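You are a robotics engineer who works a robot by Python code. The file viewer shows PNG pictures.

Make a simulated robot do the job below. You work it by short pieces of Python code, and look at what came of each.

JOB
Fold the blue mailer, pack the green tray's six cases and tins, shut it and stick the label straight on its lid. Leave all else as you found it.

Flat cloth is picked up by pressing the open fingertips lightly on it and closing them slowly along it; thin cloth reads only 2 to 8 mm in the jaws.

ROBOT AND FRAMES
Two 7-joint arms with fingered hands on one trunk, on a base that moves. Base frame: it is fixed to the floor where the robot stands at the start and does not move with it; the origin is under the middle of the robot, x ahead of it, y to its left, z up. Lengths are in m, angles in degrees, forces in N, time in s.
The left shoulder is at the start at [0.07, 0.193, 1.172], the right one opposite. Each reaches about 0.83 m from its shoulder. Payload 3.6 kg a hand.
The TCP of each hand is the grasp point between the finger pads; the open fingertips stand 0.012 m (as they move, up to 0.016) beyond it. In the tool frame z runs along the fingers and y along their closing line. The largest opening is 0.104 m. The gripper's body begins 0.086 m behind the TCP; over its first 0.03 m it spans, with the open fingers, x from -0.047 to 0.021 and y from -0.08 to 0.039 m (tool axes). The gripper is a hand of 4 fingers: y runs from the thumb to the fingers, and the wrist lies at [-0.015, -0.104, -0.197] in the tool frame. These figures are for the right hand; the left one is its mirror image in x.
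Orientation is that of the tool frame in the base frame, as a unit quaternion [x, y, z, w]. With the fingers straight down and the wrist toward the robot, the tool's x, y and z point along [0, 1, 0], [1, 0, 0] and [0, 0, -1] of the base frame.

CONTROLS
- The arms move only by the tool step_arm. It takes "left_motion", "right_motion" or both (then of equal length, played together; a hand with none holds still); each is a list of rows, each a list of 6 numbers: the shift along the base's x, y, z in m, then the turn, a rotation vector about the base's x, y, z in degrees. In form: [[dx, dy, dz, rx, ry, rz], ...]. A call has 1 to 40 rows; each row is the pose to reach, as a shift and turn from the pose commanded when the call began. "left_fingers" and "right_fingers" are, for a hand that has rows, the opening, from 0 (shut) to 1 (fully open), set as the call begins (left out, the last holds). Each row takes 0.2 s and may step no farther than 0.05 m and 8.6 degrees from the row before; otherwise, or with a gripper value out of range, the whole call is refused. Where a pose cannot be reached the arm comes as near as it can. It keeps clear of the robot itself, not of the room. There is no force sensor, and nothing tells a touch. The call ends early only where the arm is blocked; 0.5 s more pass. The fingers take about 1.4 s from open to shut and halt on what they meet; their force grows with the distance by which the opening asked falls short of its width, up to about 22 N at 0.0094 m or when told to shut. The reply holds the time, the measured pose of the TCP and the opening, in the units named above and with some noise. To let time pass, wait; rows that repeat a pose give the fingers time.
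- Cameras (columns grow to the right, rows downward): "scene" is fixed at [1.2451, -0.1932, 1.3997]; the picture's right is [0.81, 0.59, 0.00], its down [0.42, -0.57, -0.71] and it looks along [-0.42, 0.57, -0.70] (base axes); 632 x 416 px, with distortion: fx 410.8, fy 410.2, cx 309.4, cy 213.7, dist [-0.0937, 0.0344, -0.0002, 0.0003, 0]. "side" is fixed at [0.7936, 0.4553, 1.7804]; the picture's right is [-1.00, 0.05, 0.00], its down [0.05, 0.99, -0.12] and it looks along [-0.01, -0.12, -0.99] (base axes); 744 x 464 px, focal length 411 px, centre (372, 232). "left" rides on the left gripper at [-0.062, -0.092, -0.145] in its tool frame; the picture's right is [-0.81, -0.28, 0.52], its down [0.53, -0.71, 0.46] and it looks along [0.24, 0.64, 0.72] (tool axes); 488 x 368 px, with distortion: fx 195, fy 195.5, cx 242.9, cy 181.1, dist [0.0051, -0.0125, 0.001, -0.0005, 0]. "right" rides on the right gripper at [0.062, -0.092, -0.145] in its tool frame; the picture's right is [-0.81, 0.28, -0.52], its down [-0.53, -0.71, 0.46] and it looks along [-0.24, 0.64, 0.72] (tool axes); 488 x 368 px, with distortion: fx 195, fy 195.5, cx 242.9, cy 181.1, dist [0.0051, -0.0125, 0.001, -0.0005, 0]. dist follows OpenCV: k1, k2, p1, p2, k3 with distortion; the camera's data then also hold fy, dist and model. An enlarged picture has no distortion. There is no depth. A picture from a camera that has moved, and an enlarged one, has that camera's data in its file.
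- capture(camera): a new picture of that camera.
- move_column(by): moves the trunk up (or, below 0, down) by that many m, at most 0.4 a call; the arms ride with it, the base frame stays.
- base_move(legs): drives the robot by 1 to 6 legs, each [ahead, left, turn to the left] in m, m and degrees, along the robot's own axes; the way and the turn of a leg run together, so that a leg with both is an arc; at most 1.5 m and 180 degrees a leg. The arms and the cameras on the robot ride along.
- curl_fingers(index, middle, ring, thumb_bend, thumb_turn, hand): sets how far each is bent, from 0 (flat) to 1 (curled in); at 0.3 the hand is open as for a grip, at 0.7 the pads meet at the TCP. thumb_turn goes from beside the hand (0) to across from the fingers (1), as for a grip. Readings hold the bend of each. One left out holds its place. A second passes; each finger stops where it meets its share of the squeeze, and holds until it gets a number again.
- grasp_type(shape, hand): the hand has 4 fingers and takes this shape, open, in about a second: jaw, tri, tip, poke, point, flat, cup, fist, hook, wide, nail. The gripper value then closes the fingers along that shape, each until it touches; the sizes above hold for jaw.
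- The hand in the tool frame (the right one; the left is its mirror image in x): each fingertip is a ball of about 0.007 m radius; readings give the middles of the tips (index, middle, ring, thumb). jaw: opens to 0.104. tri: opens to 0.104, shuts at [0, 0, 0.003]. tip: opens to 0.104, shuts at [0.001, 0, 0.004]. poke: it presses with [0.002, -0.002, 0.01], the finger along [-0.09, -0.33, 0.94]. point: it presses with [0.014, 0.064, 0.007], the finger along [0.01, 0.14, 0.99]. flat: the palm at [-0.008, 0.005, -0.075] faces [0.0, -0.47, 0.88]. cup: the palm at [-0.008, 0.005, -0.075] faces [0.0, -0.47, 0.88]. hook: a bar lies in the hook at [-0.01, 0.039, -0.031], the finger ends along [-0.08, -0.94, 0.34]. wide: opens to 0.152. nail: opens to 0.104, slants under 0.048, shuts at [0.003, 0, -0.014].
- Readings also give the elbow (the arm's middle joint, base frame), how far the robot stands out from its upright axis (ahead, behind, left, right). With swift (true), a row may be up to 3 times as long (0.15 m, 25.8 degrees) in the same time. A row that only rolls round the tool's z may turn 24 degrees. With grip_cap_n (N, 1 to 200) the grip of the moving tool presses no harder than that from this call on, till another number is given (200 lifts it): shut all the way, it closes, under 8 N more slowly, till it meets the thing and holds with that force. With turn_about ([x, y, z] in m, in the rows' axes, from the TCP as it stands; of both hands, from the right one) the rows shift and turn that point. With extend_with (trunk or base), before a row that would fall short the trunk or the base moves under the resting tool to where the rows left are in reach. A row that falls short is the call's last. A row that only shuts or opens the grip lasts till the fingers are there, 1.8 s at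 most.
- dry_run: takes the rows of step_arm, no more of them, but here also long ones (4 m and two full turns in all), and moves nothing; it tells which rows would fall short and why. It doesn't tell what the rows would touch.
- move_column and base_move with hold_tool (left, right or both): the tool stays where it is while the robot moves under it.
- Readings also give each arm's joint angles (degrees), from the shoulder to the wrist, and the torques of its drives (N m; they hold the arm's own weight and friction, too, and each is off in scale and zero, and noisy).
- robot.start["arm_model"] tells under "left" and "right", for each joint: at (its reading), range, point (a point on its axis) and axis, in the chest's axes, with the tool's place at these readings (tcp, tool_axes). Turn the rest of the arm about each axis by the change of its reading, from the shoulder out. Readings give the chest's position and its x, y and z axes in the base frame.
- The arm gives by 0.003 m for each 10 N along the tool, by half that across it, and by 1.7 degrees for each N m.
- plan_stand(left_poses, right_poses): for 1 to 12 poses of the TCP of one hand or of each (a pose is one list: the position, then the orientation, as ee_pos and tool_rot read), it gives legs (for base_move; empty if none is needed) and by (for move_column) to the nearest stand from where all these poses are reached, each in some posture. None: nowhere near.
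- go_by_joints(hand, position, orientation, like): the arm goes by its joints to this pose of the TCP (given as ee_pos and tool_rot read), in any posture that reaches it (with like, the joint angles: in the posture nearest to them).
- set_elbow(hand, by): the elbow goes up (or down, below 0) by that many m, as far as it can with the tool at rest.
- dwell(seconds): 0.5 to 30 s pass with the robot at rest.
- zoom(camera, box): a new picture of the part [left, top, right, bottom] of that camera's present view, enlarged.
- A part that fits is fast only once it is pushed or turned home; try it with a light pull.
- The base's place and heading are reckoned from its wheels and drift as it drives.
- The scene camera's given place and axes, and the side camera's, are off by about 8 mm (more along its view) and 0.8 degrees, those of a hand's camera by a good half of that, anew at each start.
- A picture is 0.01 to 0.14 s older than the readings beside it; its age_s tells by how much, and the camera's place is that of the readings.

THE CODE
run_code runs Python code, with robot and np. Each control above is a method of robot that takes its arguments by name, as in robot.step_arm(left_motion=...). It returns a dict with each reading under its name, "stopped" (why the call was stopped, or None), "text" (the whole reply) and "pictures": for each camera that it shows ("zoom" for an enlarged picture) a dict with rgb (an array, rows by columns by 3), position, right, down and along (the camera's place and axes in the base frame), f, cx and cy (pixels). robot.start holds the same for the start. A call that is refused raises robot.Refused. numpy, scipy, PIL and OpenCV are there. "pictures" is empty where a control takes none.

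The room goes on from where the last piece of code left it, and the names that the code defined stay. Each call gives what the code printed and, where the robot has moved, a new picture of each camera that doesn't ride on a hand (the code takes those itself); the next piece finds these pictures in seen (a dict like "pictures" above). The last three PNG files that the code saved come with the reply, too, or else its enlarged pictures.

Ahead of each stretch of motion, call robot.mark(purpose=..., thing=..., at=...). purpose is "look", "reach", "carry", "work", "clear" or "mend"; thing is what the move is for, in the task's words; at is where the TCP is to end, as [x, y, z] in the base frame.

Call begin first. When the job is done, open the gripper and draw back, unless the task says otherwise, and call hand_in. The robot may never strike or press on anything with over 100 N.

Request:
begin()

```text
The code runs in /workdir/runs/start0.
time: 0.0
left_ee_pos: [0.2882, 0.3829, 0.9051]
left_tool_rot: [0.707, 0.707, 0.0, 0.001]
left_opening: 0.1037
left_shape: jaw
left_bend: [0.3, 0.3, 0.3, 0.3, 0.97]
left_fingertips: [[-0.0061, 0.0585, 0.0028], [0.0108, 0.0589, 0.0034], [0.0276, 0.0599, 0.0007], [-0.0001, -0.0583, 0.0014]]
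left_joint angles: [-24.2, 40.9, 56.1, 143.4, 61.9, -71.5, 9.1]
left_joint torques: [-1.0, 5.86, 5.02, 3.3, -0.08, 0.7, 0.05]
left_elbow: [-0.0955, 0.4141, 1.0238]
right_ee_pos: [0.4838, 0.0212, 0.9478]
right_tool_rot: [0.707, 0.707, 0.0, 0.0]
right_opening: 0.1035
right_shape: jaw
right_bend: [0.3, 0.3, 0.3, 0.3, 0.97]
right_fingertips: [[0.0062, 0.0573, 0.0028], [-0.0106, 0.0598, 0.004], [-0.0276, 0.0591, 0.0008], [0.0007, -0.059, 0.0022]]
right_joint angles: [78.0, 10.6, -53.6, 115.6, 18.5, -113.9, 60.2]
right_joint torques: [12.53, -1.97, 6.5, 4.69, -0.75, 0.39, -0.02]
right_elbow: [0.3188, -0.227, 0.9848]
trunk travel left (down, up): [-0.405, 0.131]
robot x, y, heading: [-0.0012, -0.0003, -0.0]
stands out: [0.56, 0.26, 0.489, 0.298]
chest position: [0.0517, -0.0, 1.1817]
chest axes: [[0.884, 0.0, -0.4674], [0.0, 1.0, 0.0], [0.4674, 0.0, 0.884]]
at 0 s; pictures: scene, side
```

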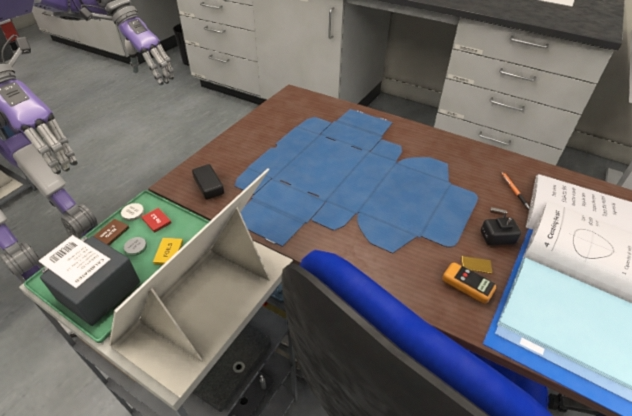

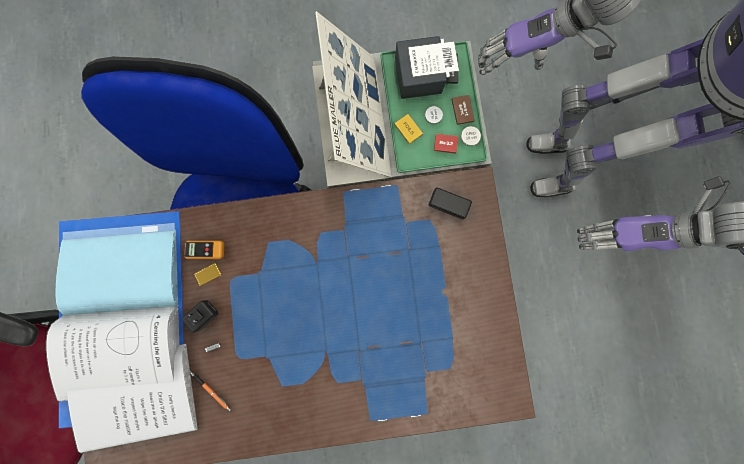

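```python
import numpy as np, json
from PIL import Image
print(robot.start.keys())
print({k:v for k,v in robot.start.items() if k not in ('pictures','text')})
for k,p in robot.start['pictures'].items():
    print(k,{a:b for a,b in p.items() if a!='rgb'})
r=robot.zoom(camera='side',box=[300,0,420,190]); Image.fromarray(r['pictures']['zoom']['rgb']).save('z1.png')
print(r['text'], {a:b for a,b in r['pictures']['zoom'].items() if a!='rgb'})
r=robot.zoom(camera='side',box=[370,25,510,185]); Image.fromarray(r['pictures']['zoom']['rgb']).save('z2.png')
r=robot.zoom(camera='side',box=[210,170,490,440]); Image.fromarray(r['pictures']['zoom']['rgb']).save('z3.png')
```

```text
dict_keys(['stopped', 'text', 'time', 'left_ee_pos', 'left_tool_rot', 'left_opening', 'left_shape', 'left_bend', 'left_fingertips', 'left_joint angles', 'left_joint torques', 'left_elbow', 'right_ee_pos', 'right_tool_rot', 'right_opening', 'right_shape', 'right_bend', 'right_fingertips', 'right_joint angles', 'right_joint torques', 'right_elbow', 'trunk travel left (down, up)', 'robot x, y, heading', 'stands out', 'chest position', 'chest axes', 'pictures', 'arm_model'])
{'stopped': None, 'time': 0.0, 'left_ee_pos': [0.2882, 0.3829, 0.9051], 'left_tool_rot': [0.707, 0.707, 0.0, 0.001], 'left_opening': 0.1037, 'left_shape': 'jaw', 'left_bend': [0.3, 0.3, 0.3, 0.3, 0.97], 'left_fingertips': [[-0.0061, 0.0585, 0.0028], [0.0108, 0.0589, 0.0034], [0.0276, 0.0599, 0.0007], [-0.0001, -0.0583, 0.0014]], 'left_joint angles': [-24.2, 40.9, 56.1, 143.4, 61.9, -71.5, 9.1], 'left_joint torques': [-1.0, 5.86, 5.02, 3.3, -0.08, 0.7, 0.05], 'left_elbow': [-0.0955, 0.4141, 1.0238], 'right_ee_pos': [0.4838, 0.0212, 0.9478], 'right_tool_rot': [0.707, 0.707, 0.0, 0.0], 'right_opening': 0.1035, 'right_shape': 'jaw', 'right_bend':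 [0.3, 0.3, 0.3, 0.3, 0.97], 'right_fingertips': [[0.0062, 0.0573, 0.0028], [-0.0106, 0.0598, 0.004], [-0.0276, 0.0591, 0.0008], [0.0007, -0.059, 0.0022]], 'right_joint angles': [78.0, 10.6, -53.6, 115.6, 18.5, -113.9, 60.2], 'right_joint torques': [12.53, -1.97, 6.5, 4.69, -0.75, 0.39, -0.02], 'right_elbow': [0.3188, -0.227, 0.9848], 'trunk travel left (down, up)': [-0.405, 0.131], 'robot x, y, heading': [-0.0012, -0.0003, -0.0], 'stands out': [0.56, 0.26, 0.489, 0.298], 'chest position': [0.0517, -0.0, 1.1817], 'chest axes': [[0.884, 0.0, -0.4674], [0.0, 1.0, 0.0], [0.4674, 0.0, 0.884]], 'arm_model': {'left': {'at': [-24.22, 40.89, 56.15, 143.35, 61.87, -71.48, 9.13], 'range': [[-66.0, 170.0], [-23.0, 147.0], [-147.0, 147.0], [2.0, 144.0], [-164.0, 164.0], [-115.0, 115.0], [-172.0, 172.0]], 'point': [[0.02, 0.1246, 0.0], [0.02, 0.1926, 0.0], [-0.009, 0.2539, -0.0645], [-0.0554, 0.4152, -0.2073], [0.0194, 0.4274, -0.1474], [0.1536, 0.3979, -0.0078], [0.2034, 0.3979, -0.0312]], 'axis': [[0.0, -1.0, 0.0], [0.912, 0.0, -0.4102], [0.3101, -0.6546, 0.6894], [0.6078, -0.4211, -0.6733], [-0.6852, 0.1505, -0.7127], [-0.0675, -0.9873, -0.1436], [-0.9053, 0.0001, 0.4247]], 'slides': [False, False, False, False, False, False, False], 'tcp': [0.3381, 0.3829, -0.1333], 'tool_axes': [[0.0001, 1.0, -0.0001], [0.884, -0.0001, 0.4675], [0.4675, -0.0001, -0.884]]}, 'right': {'at': [78.04, 10.58, -53.65, 115.59, 18.48, -113.92, 60.21], 'range': [[-66.0, 170.0], [-23.0, 147.0], [-147.0, 147.0], [2.0, 144.0], [-164.0, 164.0], [-115.0, 115.0], [-172.0, 172.0]], 'point': [[0.02, -0.1246, 0.0], [0.02, -0.1926, 0.0], [0.11, -0.2098, -0.0191], [0.3278, -0.2268, -0.0476], [0.3405, -0.1486, 0.0078], [0.3064, 0.0068, 0.122], [0.3561, 0.0068, 0.0986]], 'axis': [[0.0, -1.0, 0.0], [-0.2073, 0.0, -0.9783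], [0.9616, -0.1837, -0.2038], [0.0605, -0.5827, 0.8104], [-0.1741, 0.7933, 0.5834], [0.3689, -0.4968, 0.7856], [0.9052, 0.0, -0.425]], 'slides': [False, False, False, False, False, False, False], 'tcp': [0.4908, 0.0218, -0.0036], 'tool_axes': [[0.0, 1.0, 0.0], [0.8842, 0.0, 0.4671], [0.4671, 0.0, -0.8842]]}}}
scene {'position': array([ 1.2451, -0.1932,  1.3997]), 'right': array([0.8072, 0.5902, 0.    ]), 'down': array([ 0.4151, -0.5677, -0.7109]), 'along': array([-0.4196,  0.5738, -0.7033]), 'f': 410.8, 'cx': 309.4, 'cy': 213.7, 'fy': 410.2, 'dist': array([-0.0937,  0.0344, -0.0002,  0.0003,  0.    ]), 'model': 'radial', 'age_s': 0.08}
right {'position': array([0.3917, 0.084 , 1.0937]), 'right': array([ 0.2754, -0.8104,  0.5171]), 'down': array([-0.7137, -0.5328, -0.4547]), 'along': array([ 0.644 , -0.2438, -0.7251]), 'f': 195.0, 'cx': 242.9, 'cy': 181.1, 'fy': 195.5, 'dist': array([ 0.0051, -0.0125,  0.001 , -0.0005,  0.    ]), 'model': 'radial', 'age_s': 0.043}
left {'position': array([0.1964, 0.3197, 1.0498]), 'right': array([-0.2756, -0.8103, -0.5171]), 'down': array([-0.7133,  0.533 , -0.4551]), 'along': array([ 0.6444,  0.2435, -0.7249]), 'f': 195.0, 'cx': 242.9, 'cy': 181.1, 'fy': 195.5, 'dist': array([ 0.0051, -0.0125,  0.001 , -0.0005,  0.    ]), 'model': 'radial', 'age_s': 0.039}
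side {'position': array([0.7936, 0.4553, 1.7804]), 'right': array([-0.9987,  0.0506,  0.    ]), 'down': array([ 0.0503,  0.9916, -0.1191]), 'along': array([-0.006 , -0.119 , -0.9929]), 'f': 411.0, 'cx': 372.0, 'cy': 232.0, 'age_s': 0.062}
2.44 times; it has an f, cx and cy of its own {'position': array([0.7936, 0.4553, 1.7804]), 'right': array([-0.9987,  0.0506,  0.    ]), 'down': array([ 0.0503,  0.9916, -0.1191]), 'along': array([-0.006 , -0.119 , -0.9929]), 'f': 1003.7, 'cx': 401.3, 'cy': 566.6, 'age_s': 0.062}
at 0 s; pictures: z1.png, z2.png, z3.png
```

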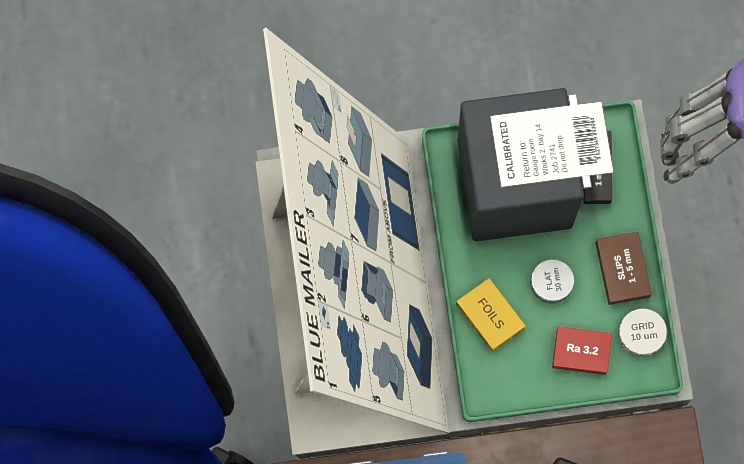

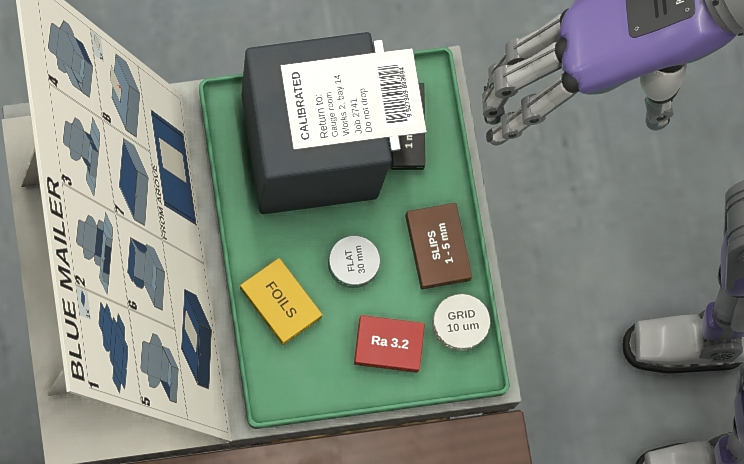

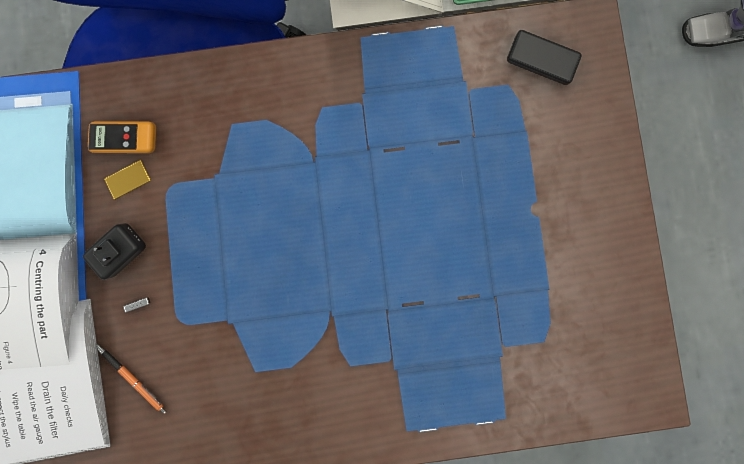

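```python
def save(r,name,key=None):
    p=r['pictures'][key or list(r['pictures'])[0]]
    Image.fromarray(p['rgb']).save(name); return p
pR=save(robot.capture(camera='right'),'r.png')
pL=save(robot.capture(camera='left'),'l.png')
r=robot.zoom(camera='side',box=[310,10,400,185]); p=r['pictures']['zoom']
Image.fromarray(p['rgb']).rotate(-90,expand=True).resize((928,1488)).save('z1.png')
```

```text
at 0 s; pictures: r.png, l.png, z1.png
```

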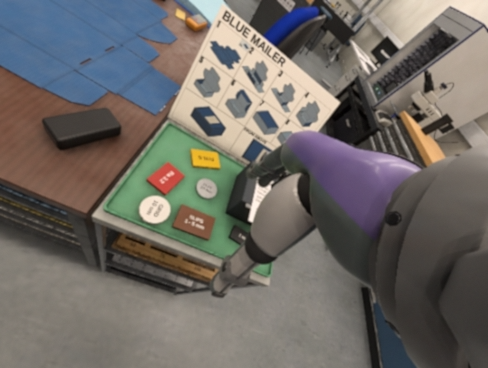

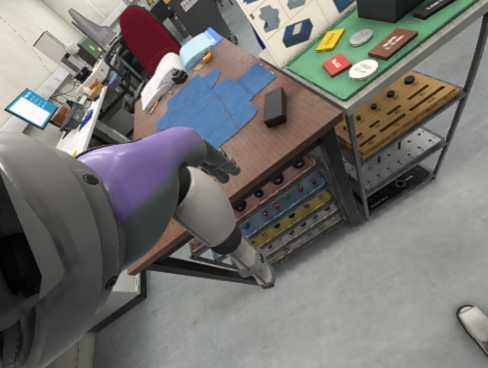

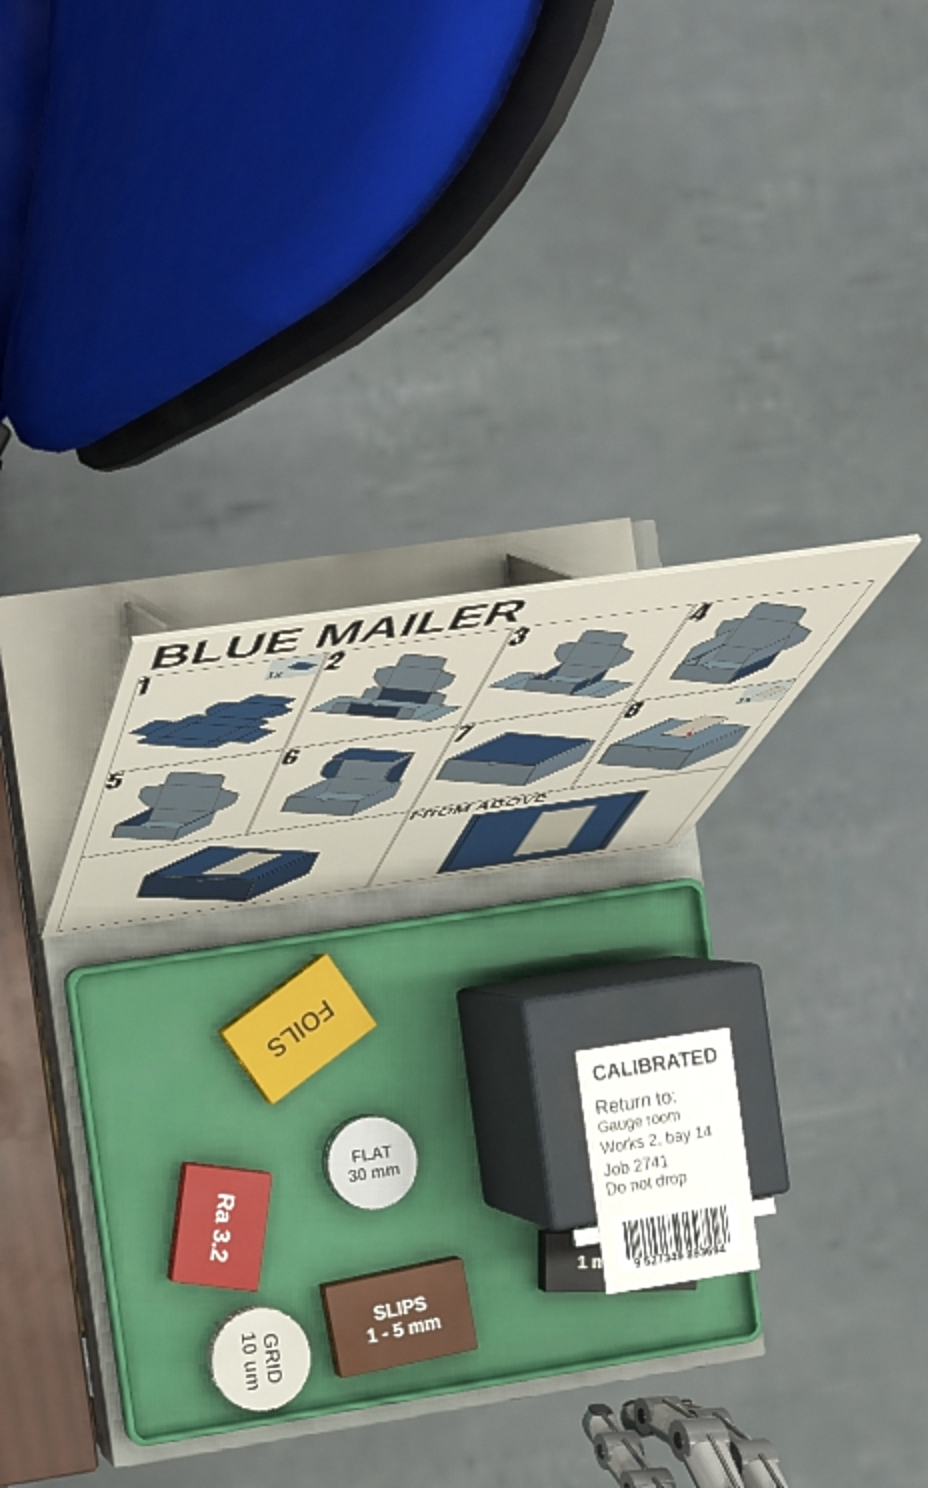

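```python
import cv2
def Z(cam,box,name=None):
    p=robot.zoom(camera=cam,box=box)['pictures']['zoom']
    if name: Image.fromarray(p['rgb']).save(name)
    return p
p=Z('right',[170,0,340,170],'z1.png')
p=Z('right',[185,20,265,100],'z2.png')
p=Z('right',[240,60,330,150],'z3.png')
print(p['rgb'].shape)
```

```text
(372, 488, 3)
at 0 s; pictures: z1.png, z2.png, z3.png
```

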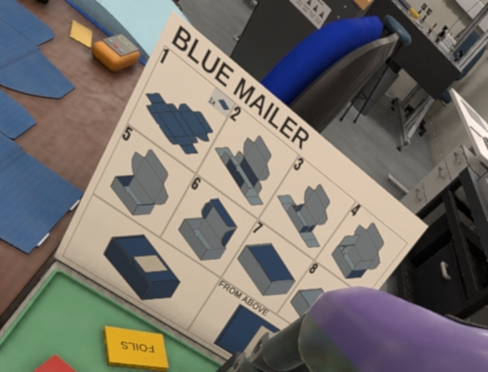

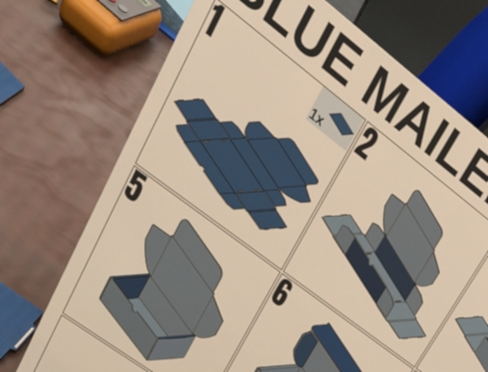

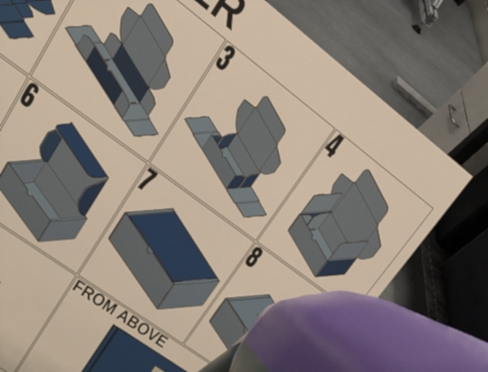

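```python
def proj(p,X):
    X=np.atleast_2d(X)-p['position']
    x=X@p['right']; y=X@p['down']; z=X@p['along']
    a,b=x/z,y/z
    if p.get('dist') is not None:
        k1,k2,p1,p2,k3=p['dist']; r2=a*a+b*b; g=1+k1*r2+k2*r2*r2+k3*r2**3
        a,b=a*g+2*p1*a*b+p2*(r2+2*a*a), b*g+p1*(r2+2*b*b)+2*p2*a*b
    return np.stack([p['f']*a+p['cx'],p.get('fy',p['f'])*b+p['cy']],-1)
def ray(p,uv):
    a=(uv[0]-p['cx'])/p['f']; b=(uv[1]-p['cy'])/p.get('fy',p['f'])
    if p.get('dist') is not None:
        a,b=cv2.undistortPoints(np.array([[[a,b]]],float),np.eye(3),np.array(p['dist'],float))[0,0]
    d=a*p['right']+b*p['down']+p['along']; return d/np.linalg.norm(d)
def onz(p,uv,z):
    d=ray(p,uv); return p['position']+d*(z-p['position'][2])/d[2]
def tri(obs):
    A=np.zeros((3,3)); b=np.zeros(3)
    for p,uv in obs:
        d=ray(p,uv); M=np.eye(3)-np.outer(d,d); A+=M; b+=M@p['position']
    X=np.linalg.solve(A,b)
    return X,[float(np.linalg.norm(np.cross(X-p['position'],ray(p,uv)))) for p,uv in obs]
np.set_printoptions(precision=4,suppress=True,linewidth=160)
S0=robot.start['pictures']['side']; C0=robot.start['pictures']['scene']
def render(cam,P,k=4):
    # P: HxWx3 world points -> picture sampled from zoom tiles
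    base=robot.capture(camera=cam)['pictures'][cam]
    H,W=base['rgb'].shape[:2]
    uv=proj(base,P.reshape(-1,3)); 
    lo=np.clip(uv.min(0),[0,0],[W,H]); hi=np.clip(uv.max(0),[0,0],[W,H])
    tw,th=W/k,H/k
    nx=max(1,int(np.ceil((hi[0]-lo[0])/(tw*0.85)))); ny=max(1,int(np.ceil((hi[1]-lo[1])/(th*0.85))))
    out=np.zeros(P.shape,np.uint8); best=np.full(P.shape[:2],-1.0)
    for i in range(nx):
        for j in range(ny):
            c=lo+(hi-lo)*[(i+.5)/nx,(j+.5)/ny]
            c=np.clip(c,[tw/2,th/2],[W-tw/2,H-th/2])
            z=robot.zoom(camera=cam,box=[float(c[0]-tw/2),float(c[1]-th/2),float(c[0]+tw/2),float(c[1]+th/2)])['pictures']['zoom']
            q=proj(z,P.reshape(-1,3)).reshape(*P.shape[:2],2).astype(np.float32)
            h,w=z['rgb'].shape[:2]
            m=np.minimum(np.minimum(q[...,0],w-1-q[...,0]),np.minimum(q[...,1],h-1-q[...,1]))
            im=cv2.remap(z['rgb'],q[...,0]-0.5,q[...,1]-0.5,cv2.INTER_CUBIC)
            s=(m>best)&(m>0); out[s]=im[s]; best[s]=m[s]
    return out
# board corners
tl=tri([(S0,(335,160)),(C0,(269,169)),(pR,(222,2))]); print(tl)
tr=tri([(S0,(316.5,11.5)),(C0,(117,312)),(pR,(341,104))]); print(tr)
bl=tri([(S0,(391.5,176)),(pR,(167,118))]); print(bl)
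```

```text
(array([0.8603, 0.2079, 0.9615]), [0.004534811839572127, 0.004891395828450345, 0.0008546704807685806])
(array([ 0.8869, -0.1209,  0.9607]), [0.0050269953712590645, 0.005555040385560119, 0.0007488842918566574])
(array([0.7298, 0.1906, 0.7508]), [0.0006994510123554268, 0.0006994510123554702])
at 0 s; pictures: none, as the robot has not moved
```

```python
TL,TR,BL=tl[0],tr[0],bl[0]
u=TR-TL; v=BL-TL
a,b=np.meshgrid(np.linspace(-.05,1.05,1400),np.linspace(-.05,1.05,1080))
P=TL+a[...,None]*u+b[...,None]*v
Image.fromarray(render('side',P,6)).save('z1.png')
Image.fromarray(render('right',P,6)).save('z2.png')
```

```text
at 0 s; pictures: z1.png, z2.png
```

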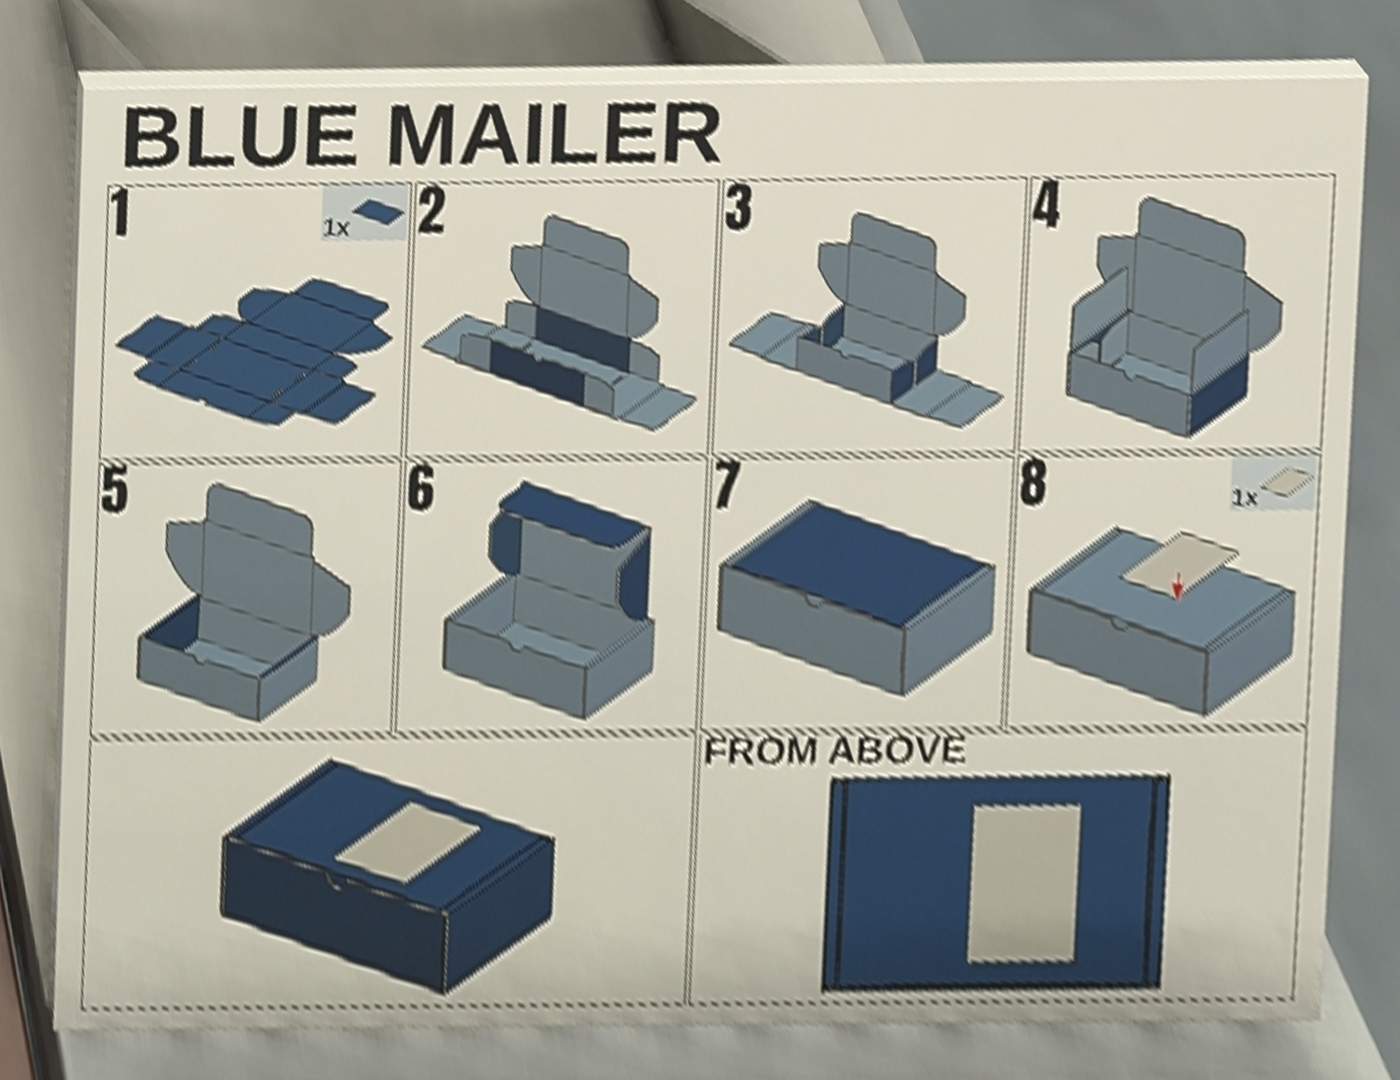

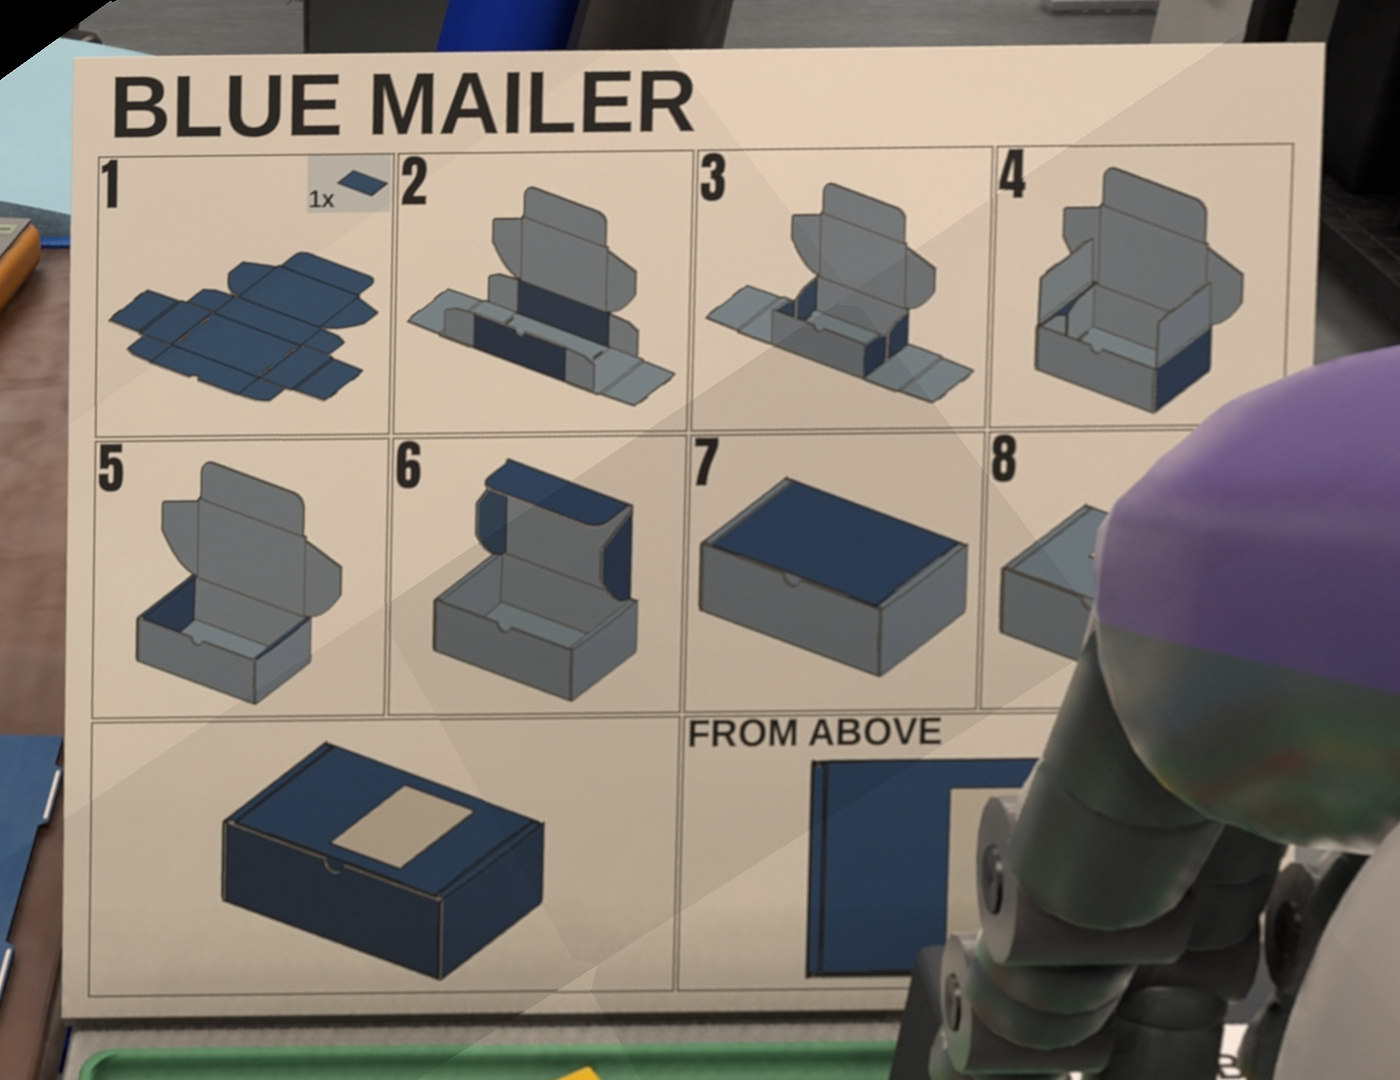

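```python
print('desk corner',tri([(S0,(535,417.5)),(C0,(290,85))]))
print('desk corner near',tri([(S0,(492.5,167)),(C0,(148,190)),(pR,(92,214)),(pL,(345,112))]))
def grid(x0,x1,y0,y1,z,res):
    # picture: up = +x, left = +y
    xs=np.arange(x1,x0,-res); ys=np.arange(y1,y0,-res)
    Y,X=np.meshgrid(ys,xs); return np.stack([X,Y,np.full_like(X,z)],-1)
P=grid(0.45,1.25,0.1,0.95,0.75,0.0008)
for cam,n in (('side','z1'),('scene','z2'),('left','z3')):
    Image.fromarray(render(cam,P,4)).save(n+'.png')
```

```text
desk corner (array([0.4224, 0.8068, 0.7381]), [0.007826085979741666, 0.0078260859797419])
desk corner near (array([0.4766, 0.177 , 0.7396]), [0.010276815697765016, 0.003449894392736682, 0.009296644517576974, 0.004750980806879478])
at 0 s; pictures: z1.png, z2.png, z3.png
```

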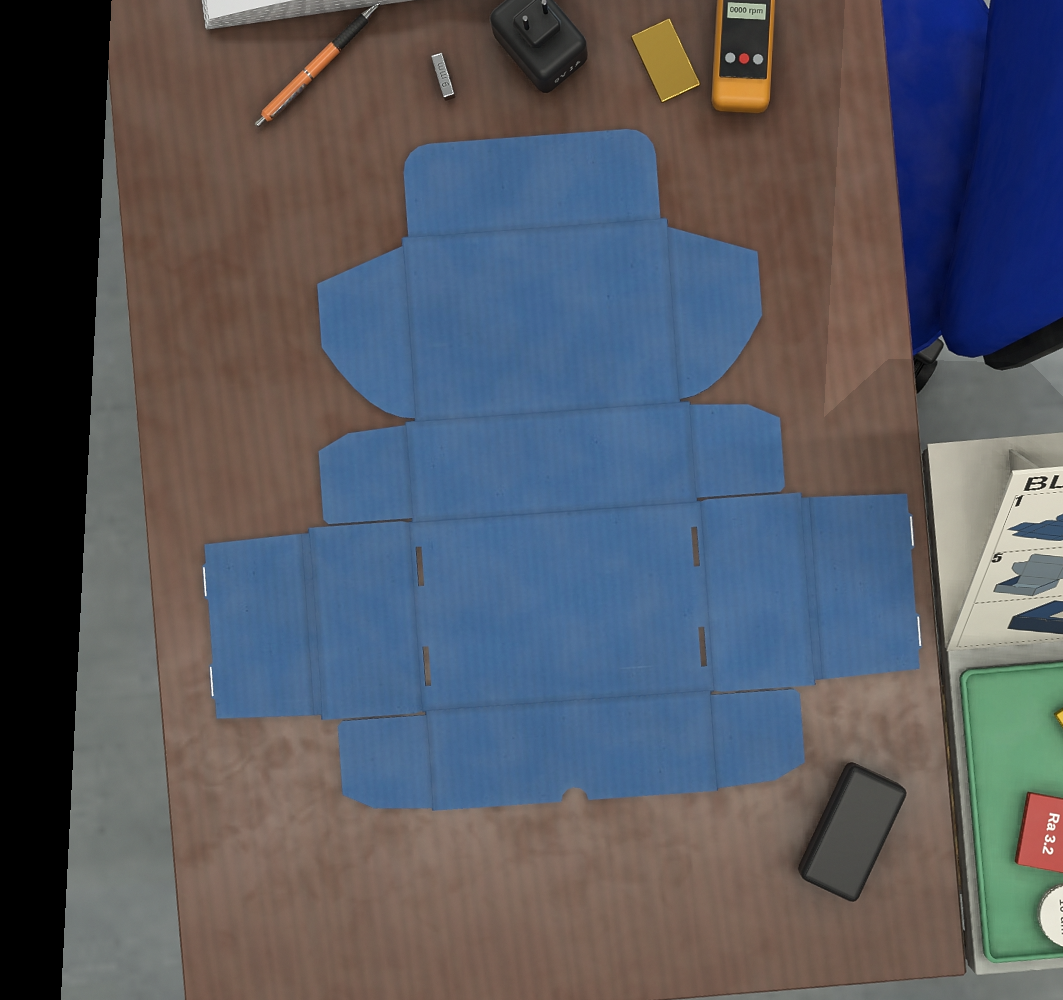

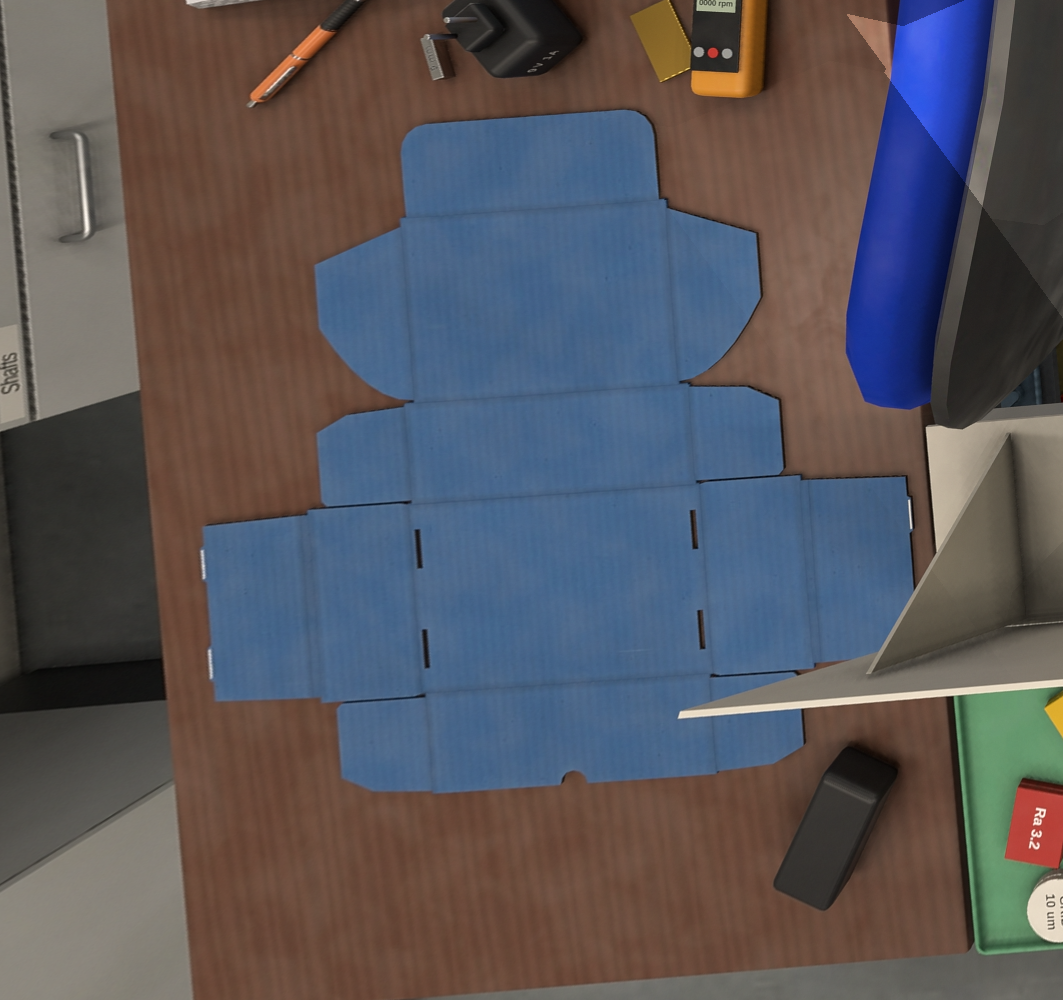

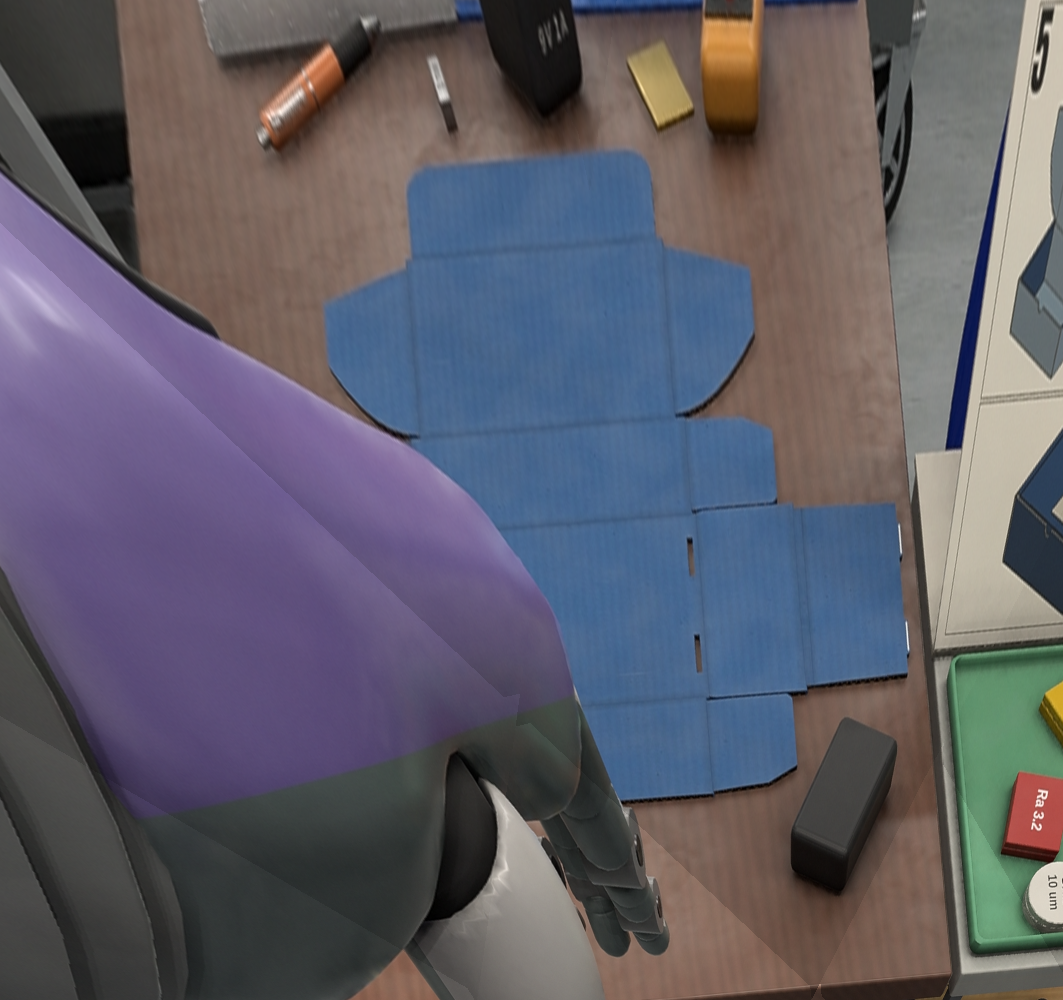

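```python
from scipy.spatial.transform import Rotation as Rot
from PIL import ImageDraw
st=robot.start
def tipsW(s,h):
    R=Rot.from_quat(s[h+'_tool_rot']).as_matrix()
    return np.array(s[h+'_ee_pos'])+np.array(s[h+'_fingertips'])@R.T
def zoomat(cam,X,k=6,base=None):
    base=base or robot.capture(camera=cam)['pictures'][cam]
    H,W=base['rgb'].shape[:2]; c=proj(base,X).mean(0); tw,th=W/k,H/k
    c=np.clip(c,[tw/2,th/2],[W-tw/2,H-th/2])
    return robot.zoom(camera=cam,box=[float(c[0]-tw/2),float(c[1]-th/2),float(c[0]+tw/2),float(c[1]+th/2)])['pictures']['zoom']
def overlay(p,X,r=0.007,col=(255,0,0),im=None):
    im=im or Image.fromarray(p['rgb']); d=ImageDraw.Draw(im)
    for x,q in zip(np.atleast_2d(X),proj(p,X)):
        rr=max(1.5,p['f']*r/((x-p['position'])@p['along'])); d.ellipse([q[0]-rr,q[1]-rr,q[0]+rr,q[1]+rr],outline=col)
    return im
def tile(ims,n,name):
    w=max(i.size[0] for i in ims); h=max(i.size[1] for i in ims)
    o=Image.new('RGB',(w*n,h*((len(ims)+n-1)//n)))
    for k,i in enumerate(ims): o.paste(i,((k%n)*w,(k//n)*h))
    o.save(name)
ims=[]; ZZ={}
for cam in ('side','scene'):
    for h in ('left','right'):
        T=tipsW(st,h); p=zoomat(cam,T); ZZ[cam,h]=p; ims.append(overlay(p,T)); print(cam,h,proj(p,T).round(1).tolist())
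tile(ims,2,'z1.png')
ims=[]
for h in ('left','right'):
    T=tipsW(st,h)
    for sel in (T[:3],T[3:]):
        p=zoomat(h,sel,4); ims.append(overlay(p,T))
tile(ims,2,'z2.png')
```

```text
side left [[286.8, 196.8], [290.0, 243.9], [296.2, 290.2], [615.3, 196.6]]
side right [[297.2, 273.2], [285.5, 230.9], [285.9, 181.4], [620.3, 242.2]]
scene left [[335.7, 240.2], [365.7, 227.9], [394.2, 209.5], [187.2, 165.7]]
scene right [[405.8, 218.4], [363.8, 249.5], [308.7, 267.5], [205.4, 105.0]]
at 0 s; pictures: z1.png, z2.png
```

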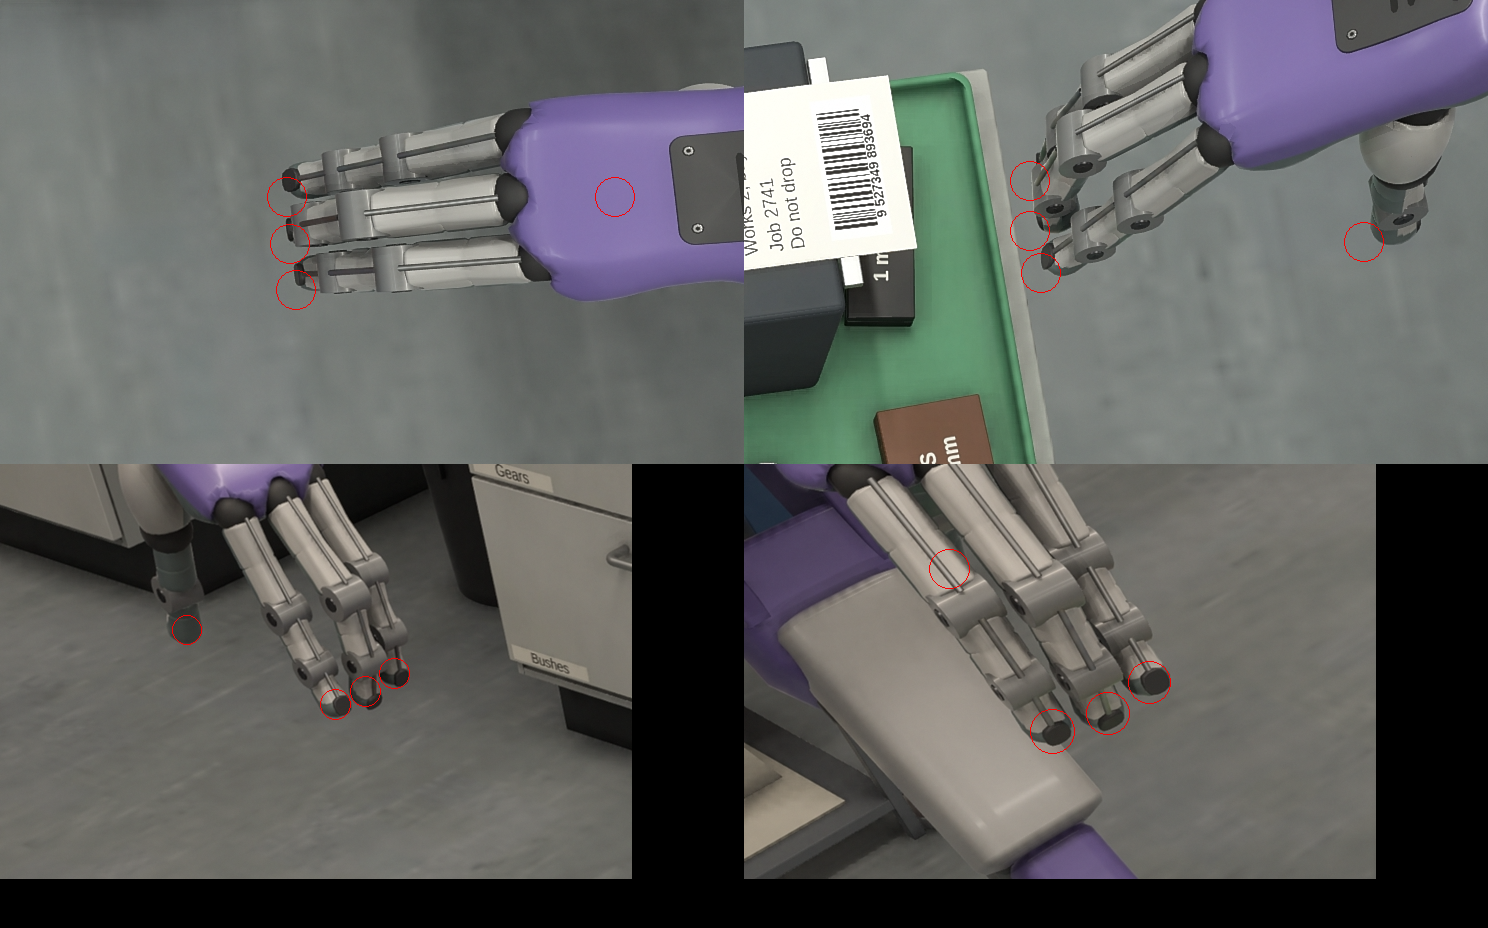

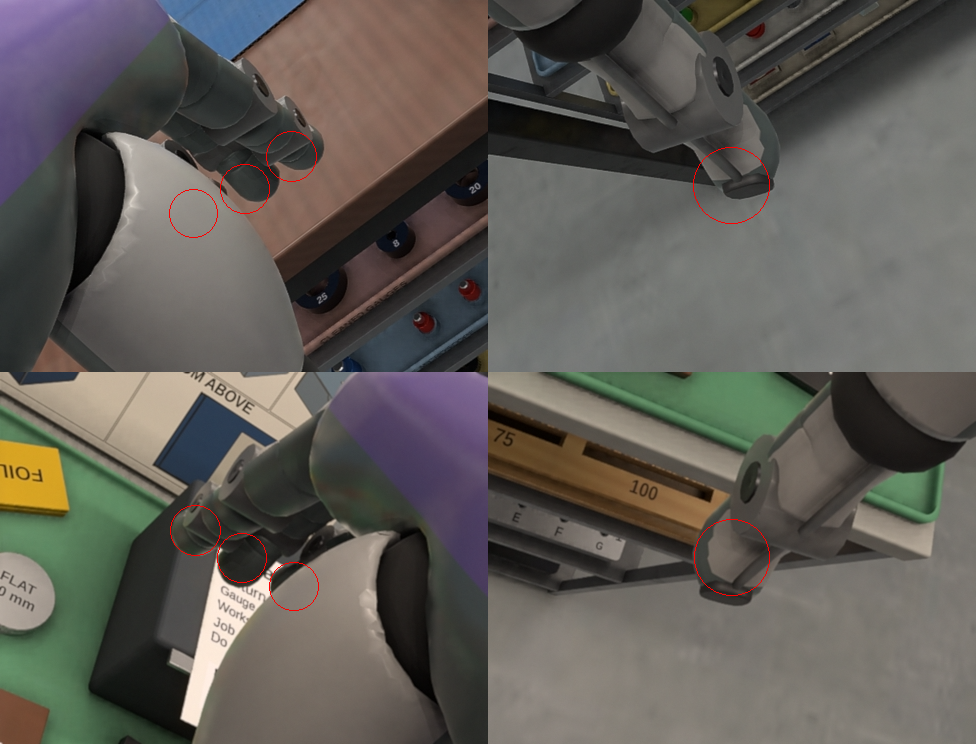

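```python
R0=np.array([[0,1,0],[1,0,0],[0,0,-1.]]).T   # fingers down, wrist toward robot
def Rz(a): return Rot.from_euler('z',a,degrees=True).as_matrix()
def Ry(a): return Rot.from_euler('y',a,degrees=True).as_matrix()
def Rx(a): return Rot.from_euler('x',a,degrees=True).as_matrix()
def ori(yaw=0,pitch=0,roll=0):
    # yaw: heading of tool y; pitch>0: fingers point forward; roll>0: fingers point to the left
    return Rz(yaw)@Rx(roll)@Ry(-pitch)@R0
print(ori(0,30)[:,2], ori(0,0,30)[:,2])
def pose(p,R): return [float(x) for x in p]+[float(x) for x in Rot.from_matrix(R).as_quat()]
BO=np.array([0.77,0.50,0.745]); BA=3.7
def W(u,v,w=0): return BO+Rz(BA)@np.array([u,v,w])
Lp=[pose(W(-.15,.04,.01),ori(BA,25)),pose(W(.2,.15,.01),ori(BA-40,25)),pose(W(0,.28,.01),ori(BA-90,25)),pose(W(0,.11,.03),ori(BA-90,0)),pose(W(.1,.16,.02),ori(BA,0)),pose(W(.08,.1,.22),ori(BA-30,50))]
Rp=[pose(W(0,-.05,.0),ori(BA+20,0)),pose(W(0,-.11,.03),ori(BA+90,0)),pose(W(.1,-.16,.02),ori(BA,0)),pose([.54,.1,.76],ori(0,0)),pose([.54,-.06,.85],ori(0,60))]
r=robot.plan_stand(left_poses=Lp,right_poses=Rp); print(r)
for x in (0.9,1.0,1.1):
    print(x,robot.plan_stand(left_poses=[pose([x,0.2,0.755],ori(0,0)),pose([x-0.4,0.1,0.755],ori(0,25))])['text'])
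print(robot.dry_run(right_motion=[[0.3,-0.2,-0.19,0,0,0]])['text'])
AM=robot.start['arm_model']
for h in ('left','right'):
    m=AM[h]; P_=np.array(m['point']); A_=np.array(m['axis'])
    T_=np.array(m['tool_axes']); print(h,[(T_@(p-np.array(m['tcp']))).round(3).tolist() for p in P_[3:]],(T_@A_[6]).round(3), np.linalg.norm(P_[3]-P_[1]),np.linalg.norm(P_[5]-P_[3]))
```

```text
[ 0.5    0.    -0.866] [ 0.     0.5   -0.866]
{'stopped': None, 'text': 'legs: [[0.15, 0.675, 0.0]]\nby: -0.3', 'legs': [[0.15, 0.675, 0.0]], 'by': -0.3, 'pictures': {}}
0.9 legs: [[0.225, -0.15, 0.0], [0.0, 0.0, -30.0]]
by: -0.1
1.0 legs: [[0.225, 0.375, 0.0], [0.0, 0.0, -60.0]]
by: -0.3
1.1 legs: [[0.75, -0.45, 0.0], [0.0, 0.0, 15.0]]
by: -0.3
right hand would fall short: row 1 (row 1: the arm is stretched; short by 0.053 m and 0.0 degrees; the last pose is in reach with the trunk moved by -0.25 m; with extend_with the robot looks for a place from which the rows are in reach)
right fingertips at the last pose, as now bent (base frame): [[0.842, -0.172, 0.755], [0.843, -0.189, 0.754], [0.843, -0.206, 0.758], [0.725, -0.178, 0.756]]
left [[0.032, -0.382, -0.119], [0.044, -0.288, -0.137], [0.015, -0.104, -0.197], [0.015, -0.071, -0.153]] [-0.    -0.602 -0.799] 0.3133834871208118 0.2894486828437815
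right [[-0.249, -0.165, -0.037], [-0.17, -0.128, -0.08], [-0.015, -0.104, -0.197], [-0.015, -0.071, -0.153]] [0.    0.602 0.799] 0.313330879423015 0.2894668892982408
at 0 s; pictures: scene, side
```

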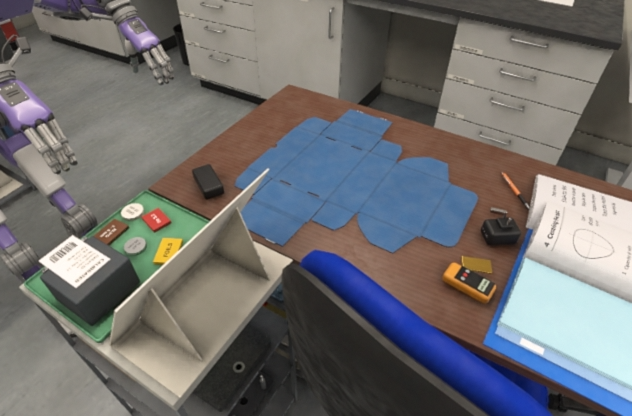

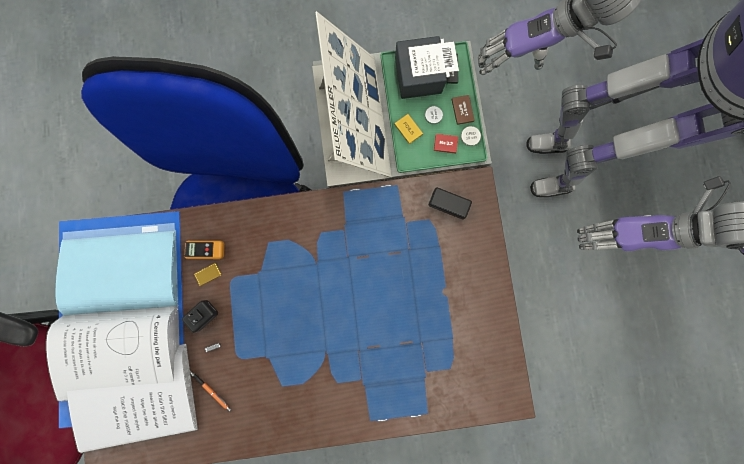

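```python
a=Z('left',[170,90,420,300]); b=Z('scene',[0,130,180,330]); c=Z('side',[510,50,744,230]); d=Z('right',[0,150,200,320])
tile([Image.fromarray(x['rgb']) for x in (a,b,c,d)],2,'z1.png')
e=Z('scene',[20,200,190,330]); f=Z('left',[310,0,480,110]); g=Z('right',[120,130,290,270]); h_=Z('scene',[30,220,135,310])
tile([Image.fromarray(x['rgb']) for x in (e,f,g,h_)],2,'z2.png')
print(tri([(S0,(574,101)),(C0,(20,257))]),tri([(S0,(581,160)),(C0,(77,218))]))
```

```text
(array([ 0.0937, -0.1036,  0.4724]), [0.003229626827938207, 0.0032296268279382117]) (array([0.0925, 0.0976, 0.4748]), [0.0011189986027476545, 0.0011189986027475036])
at 0 s; pictures: z1.png, z2.png
```

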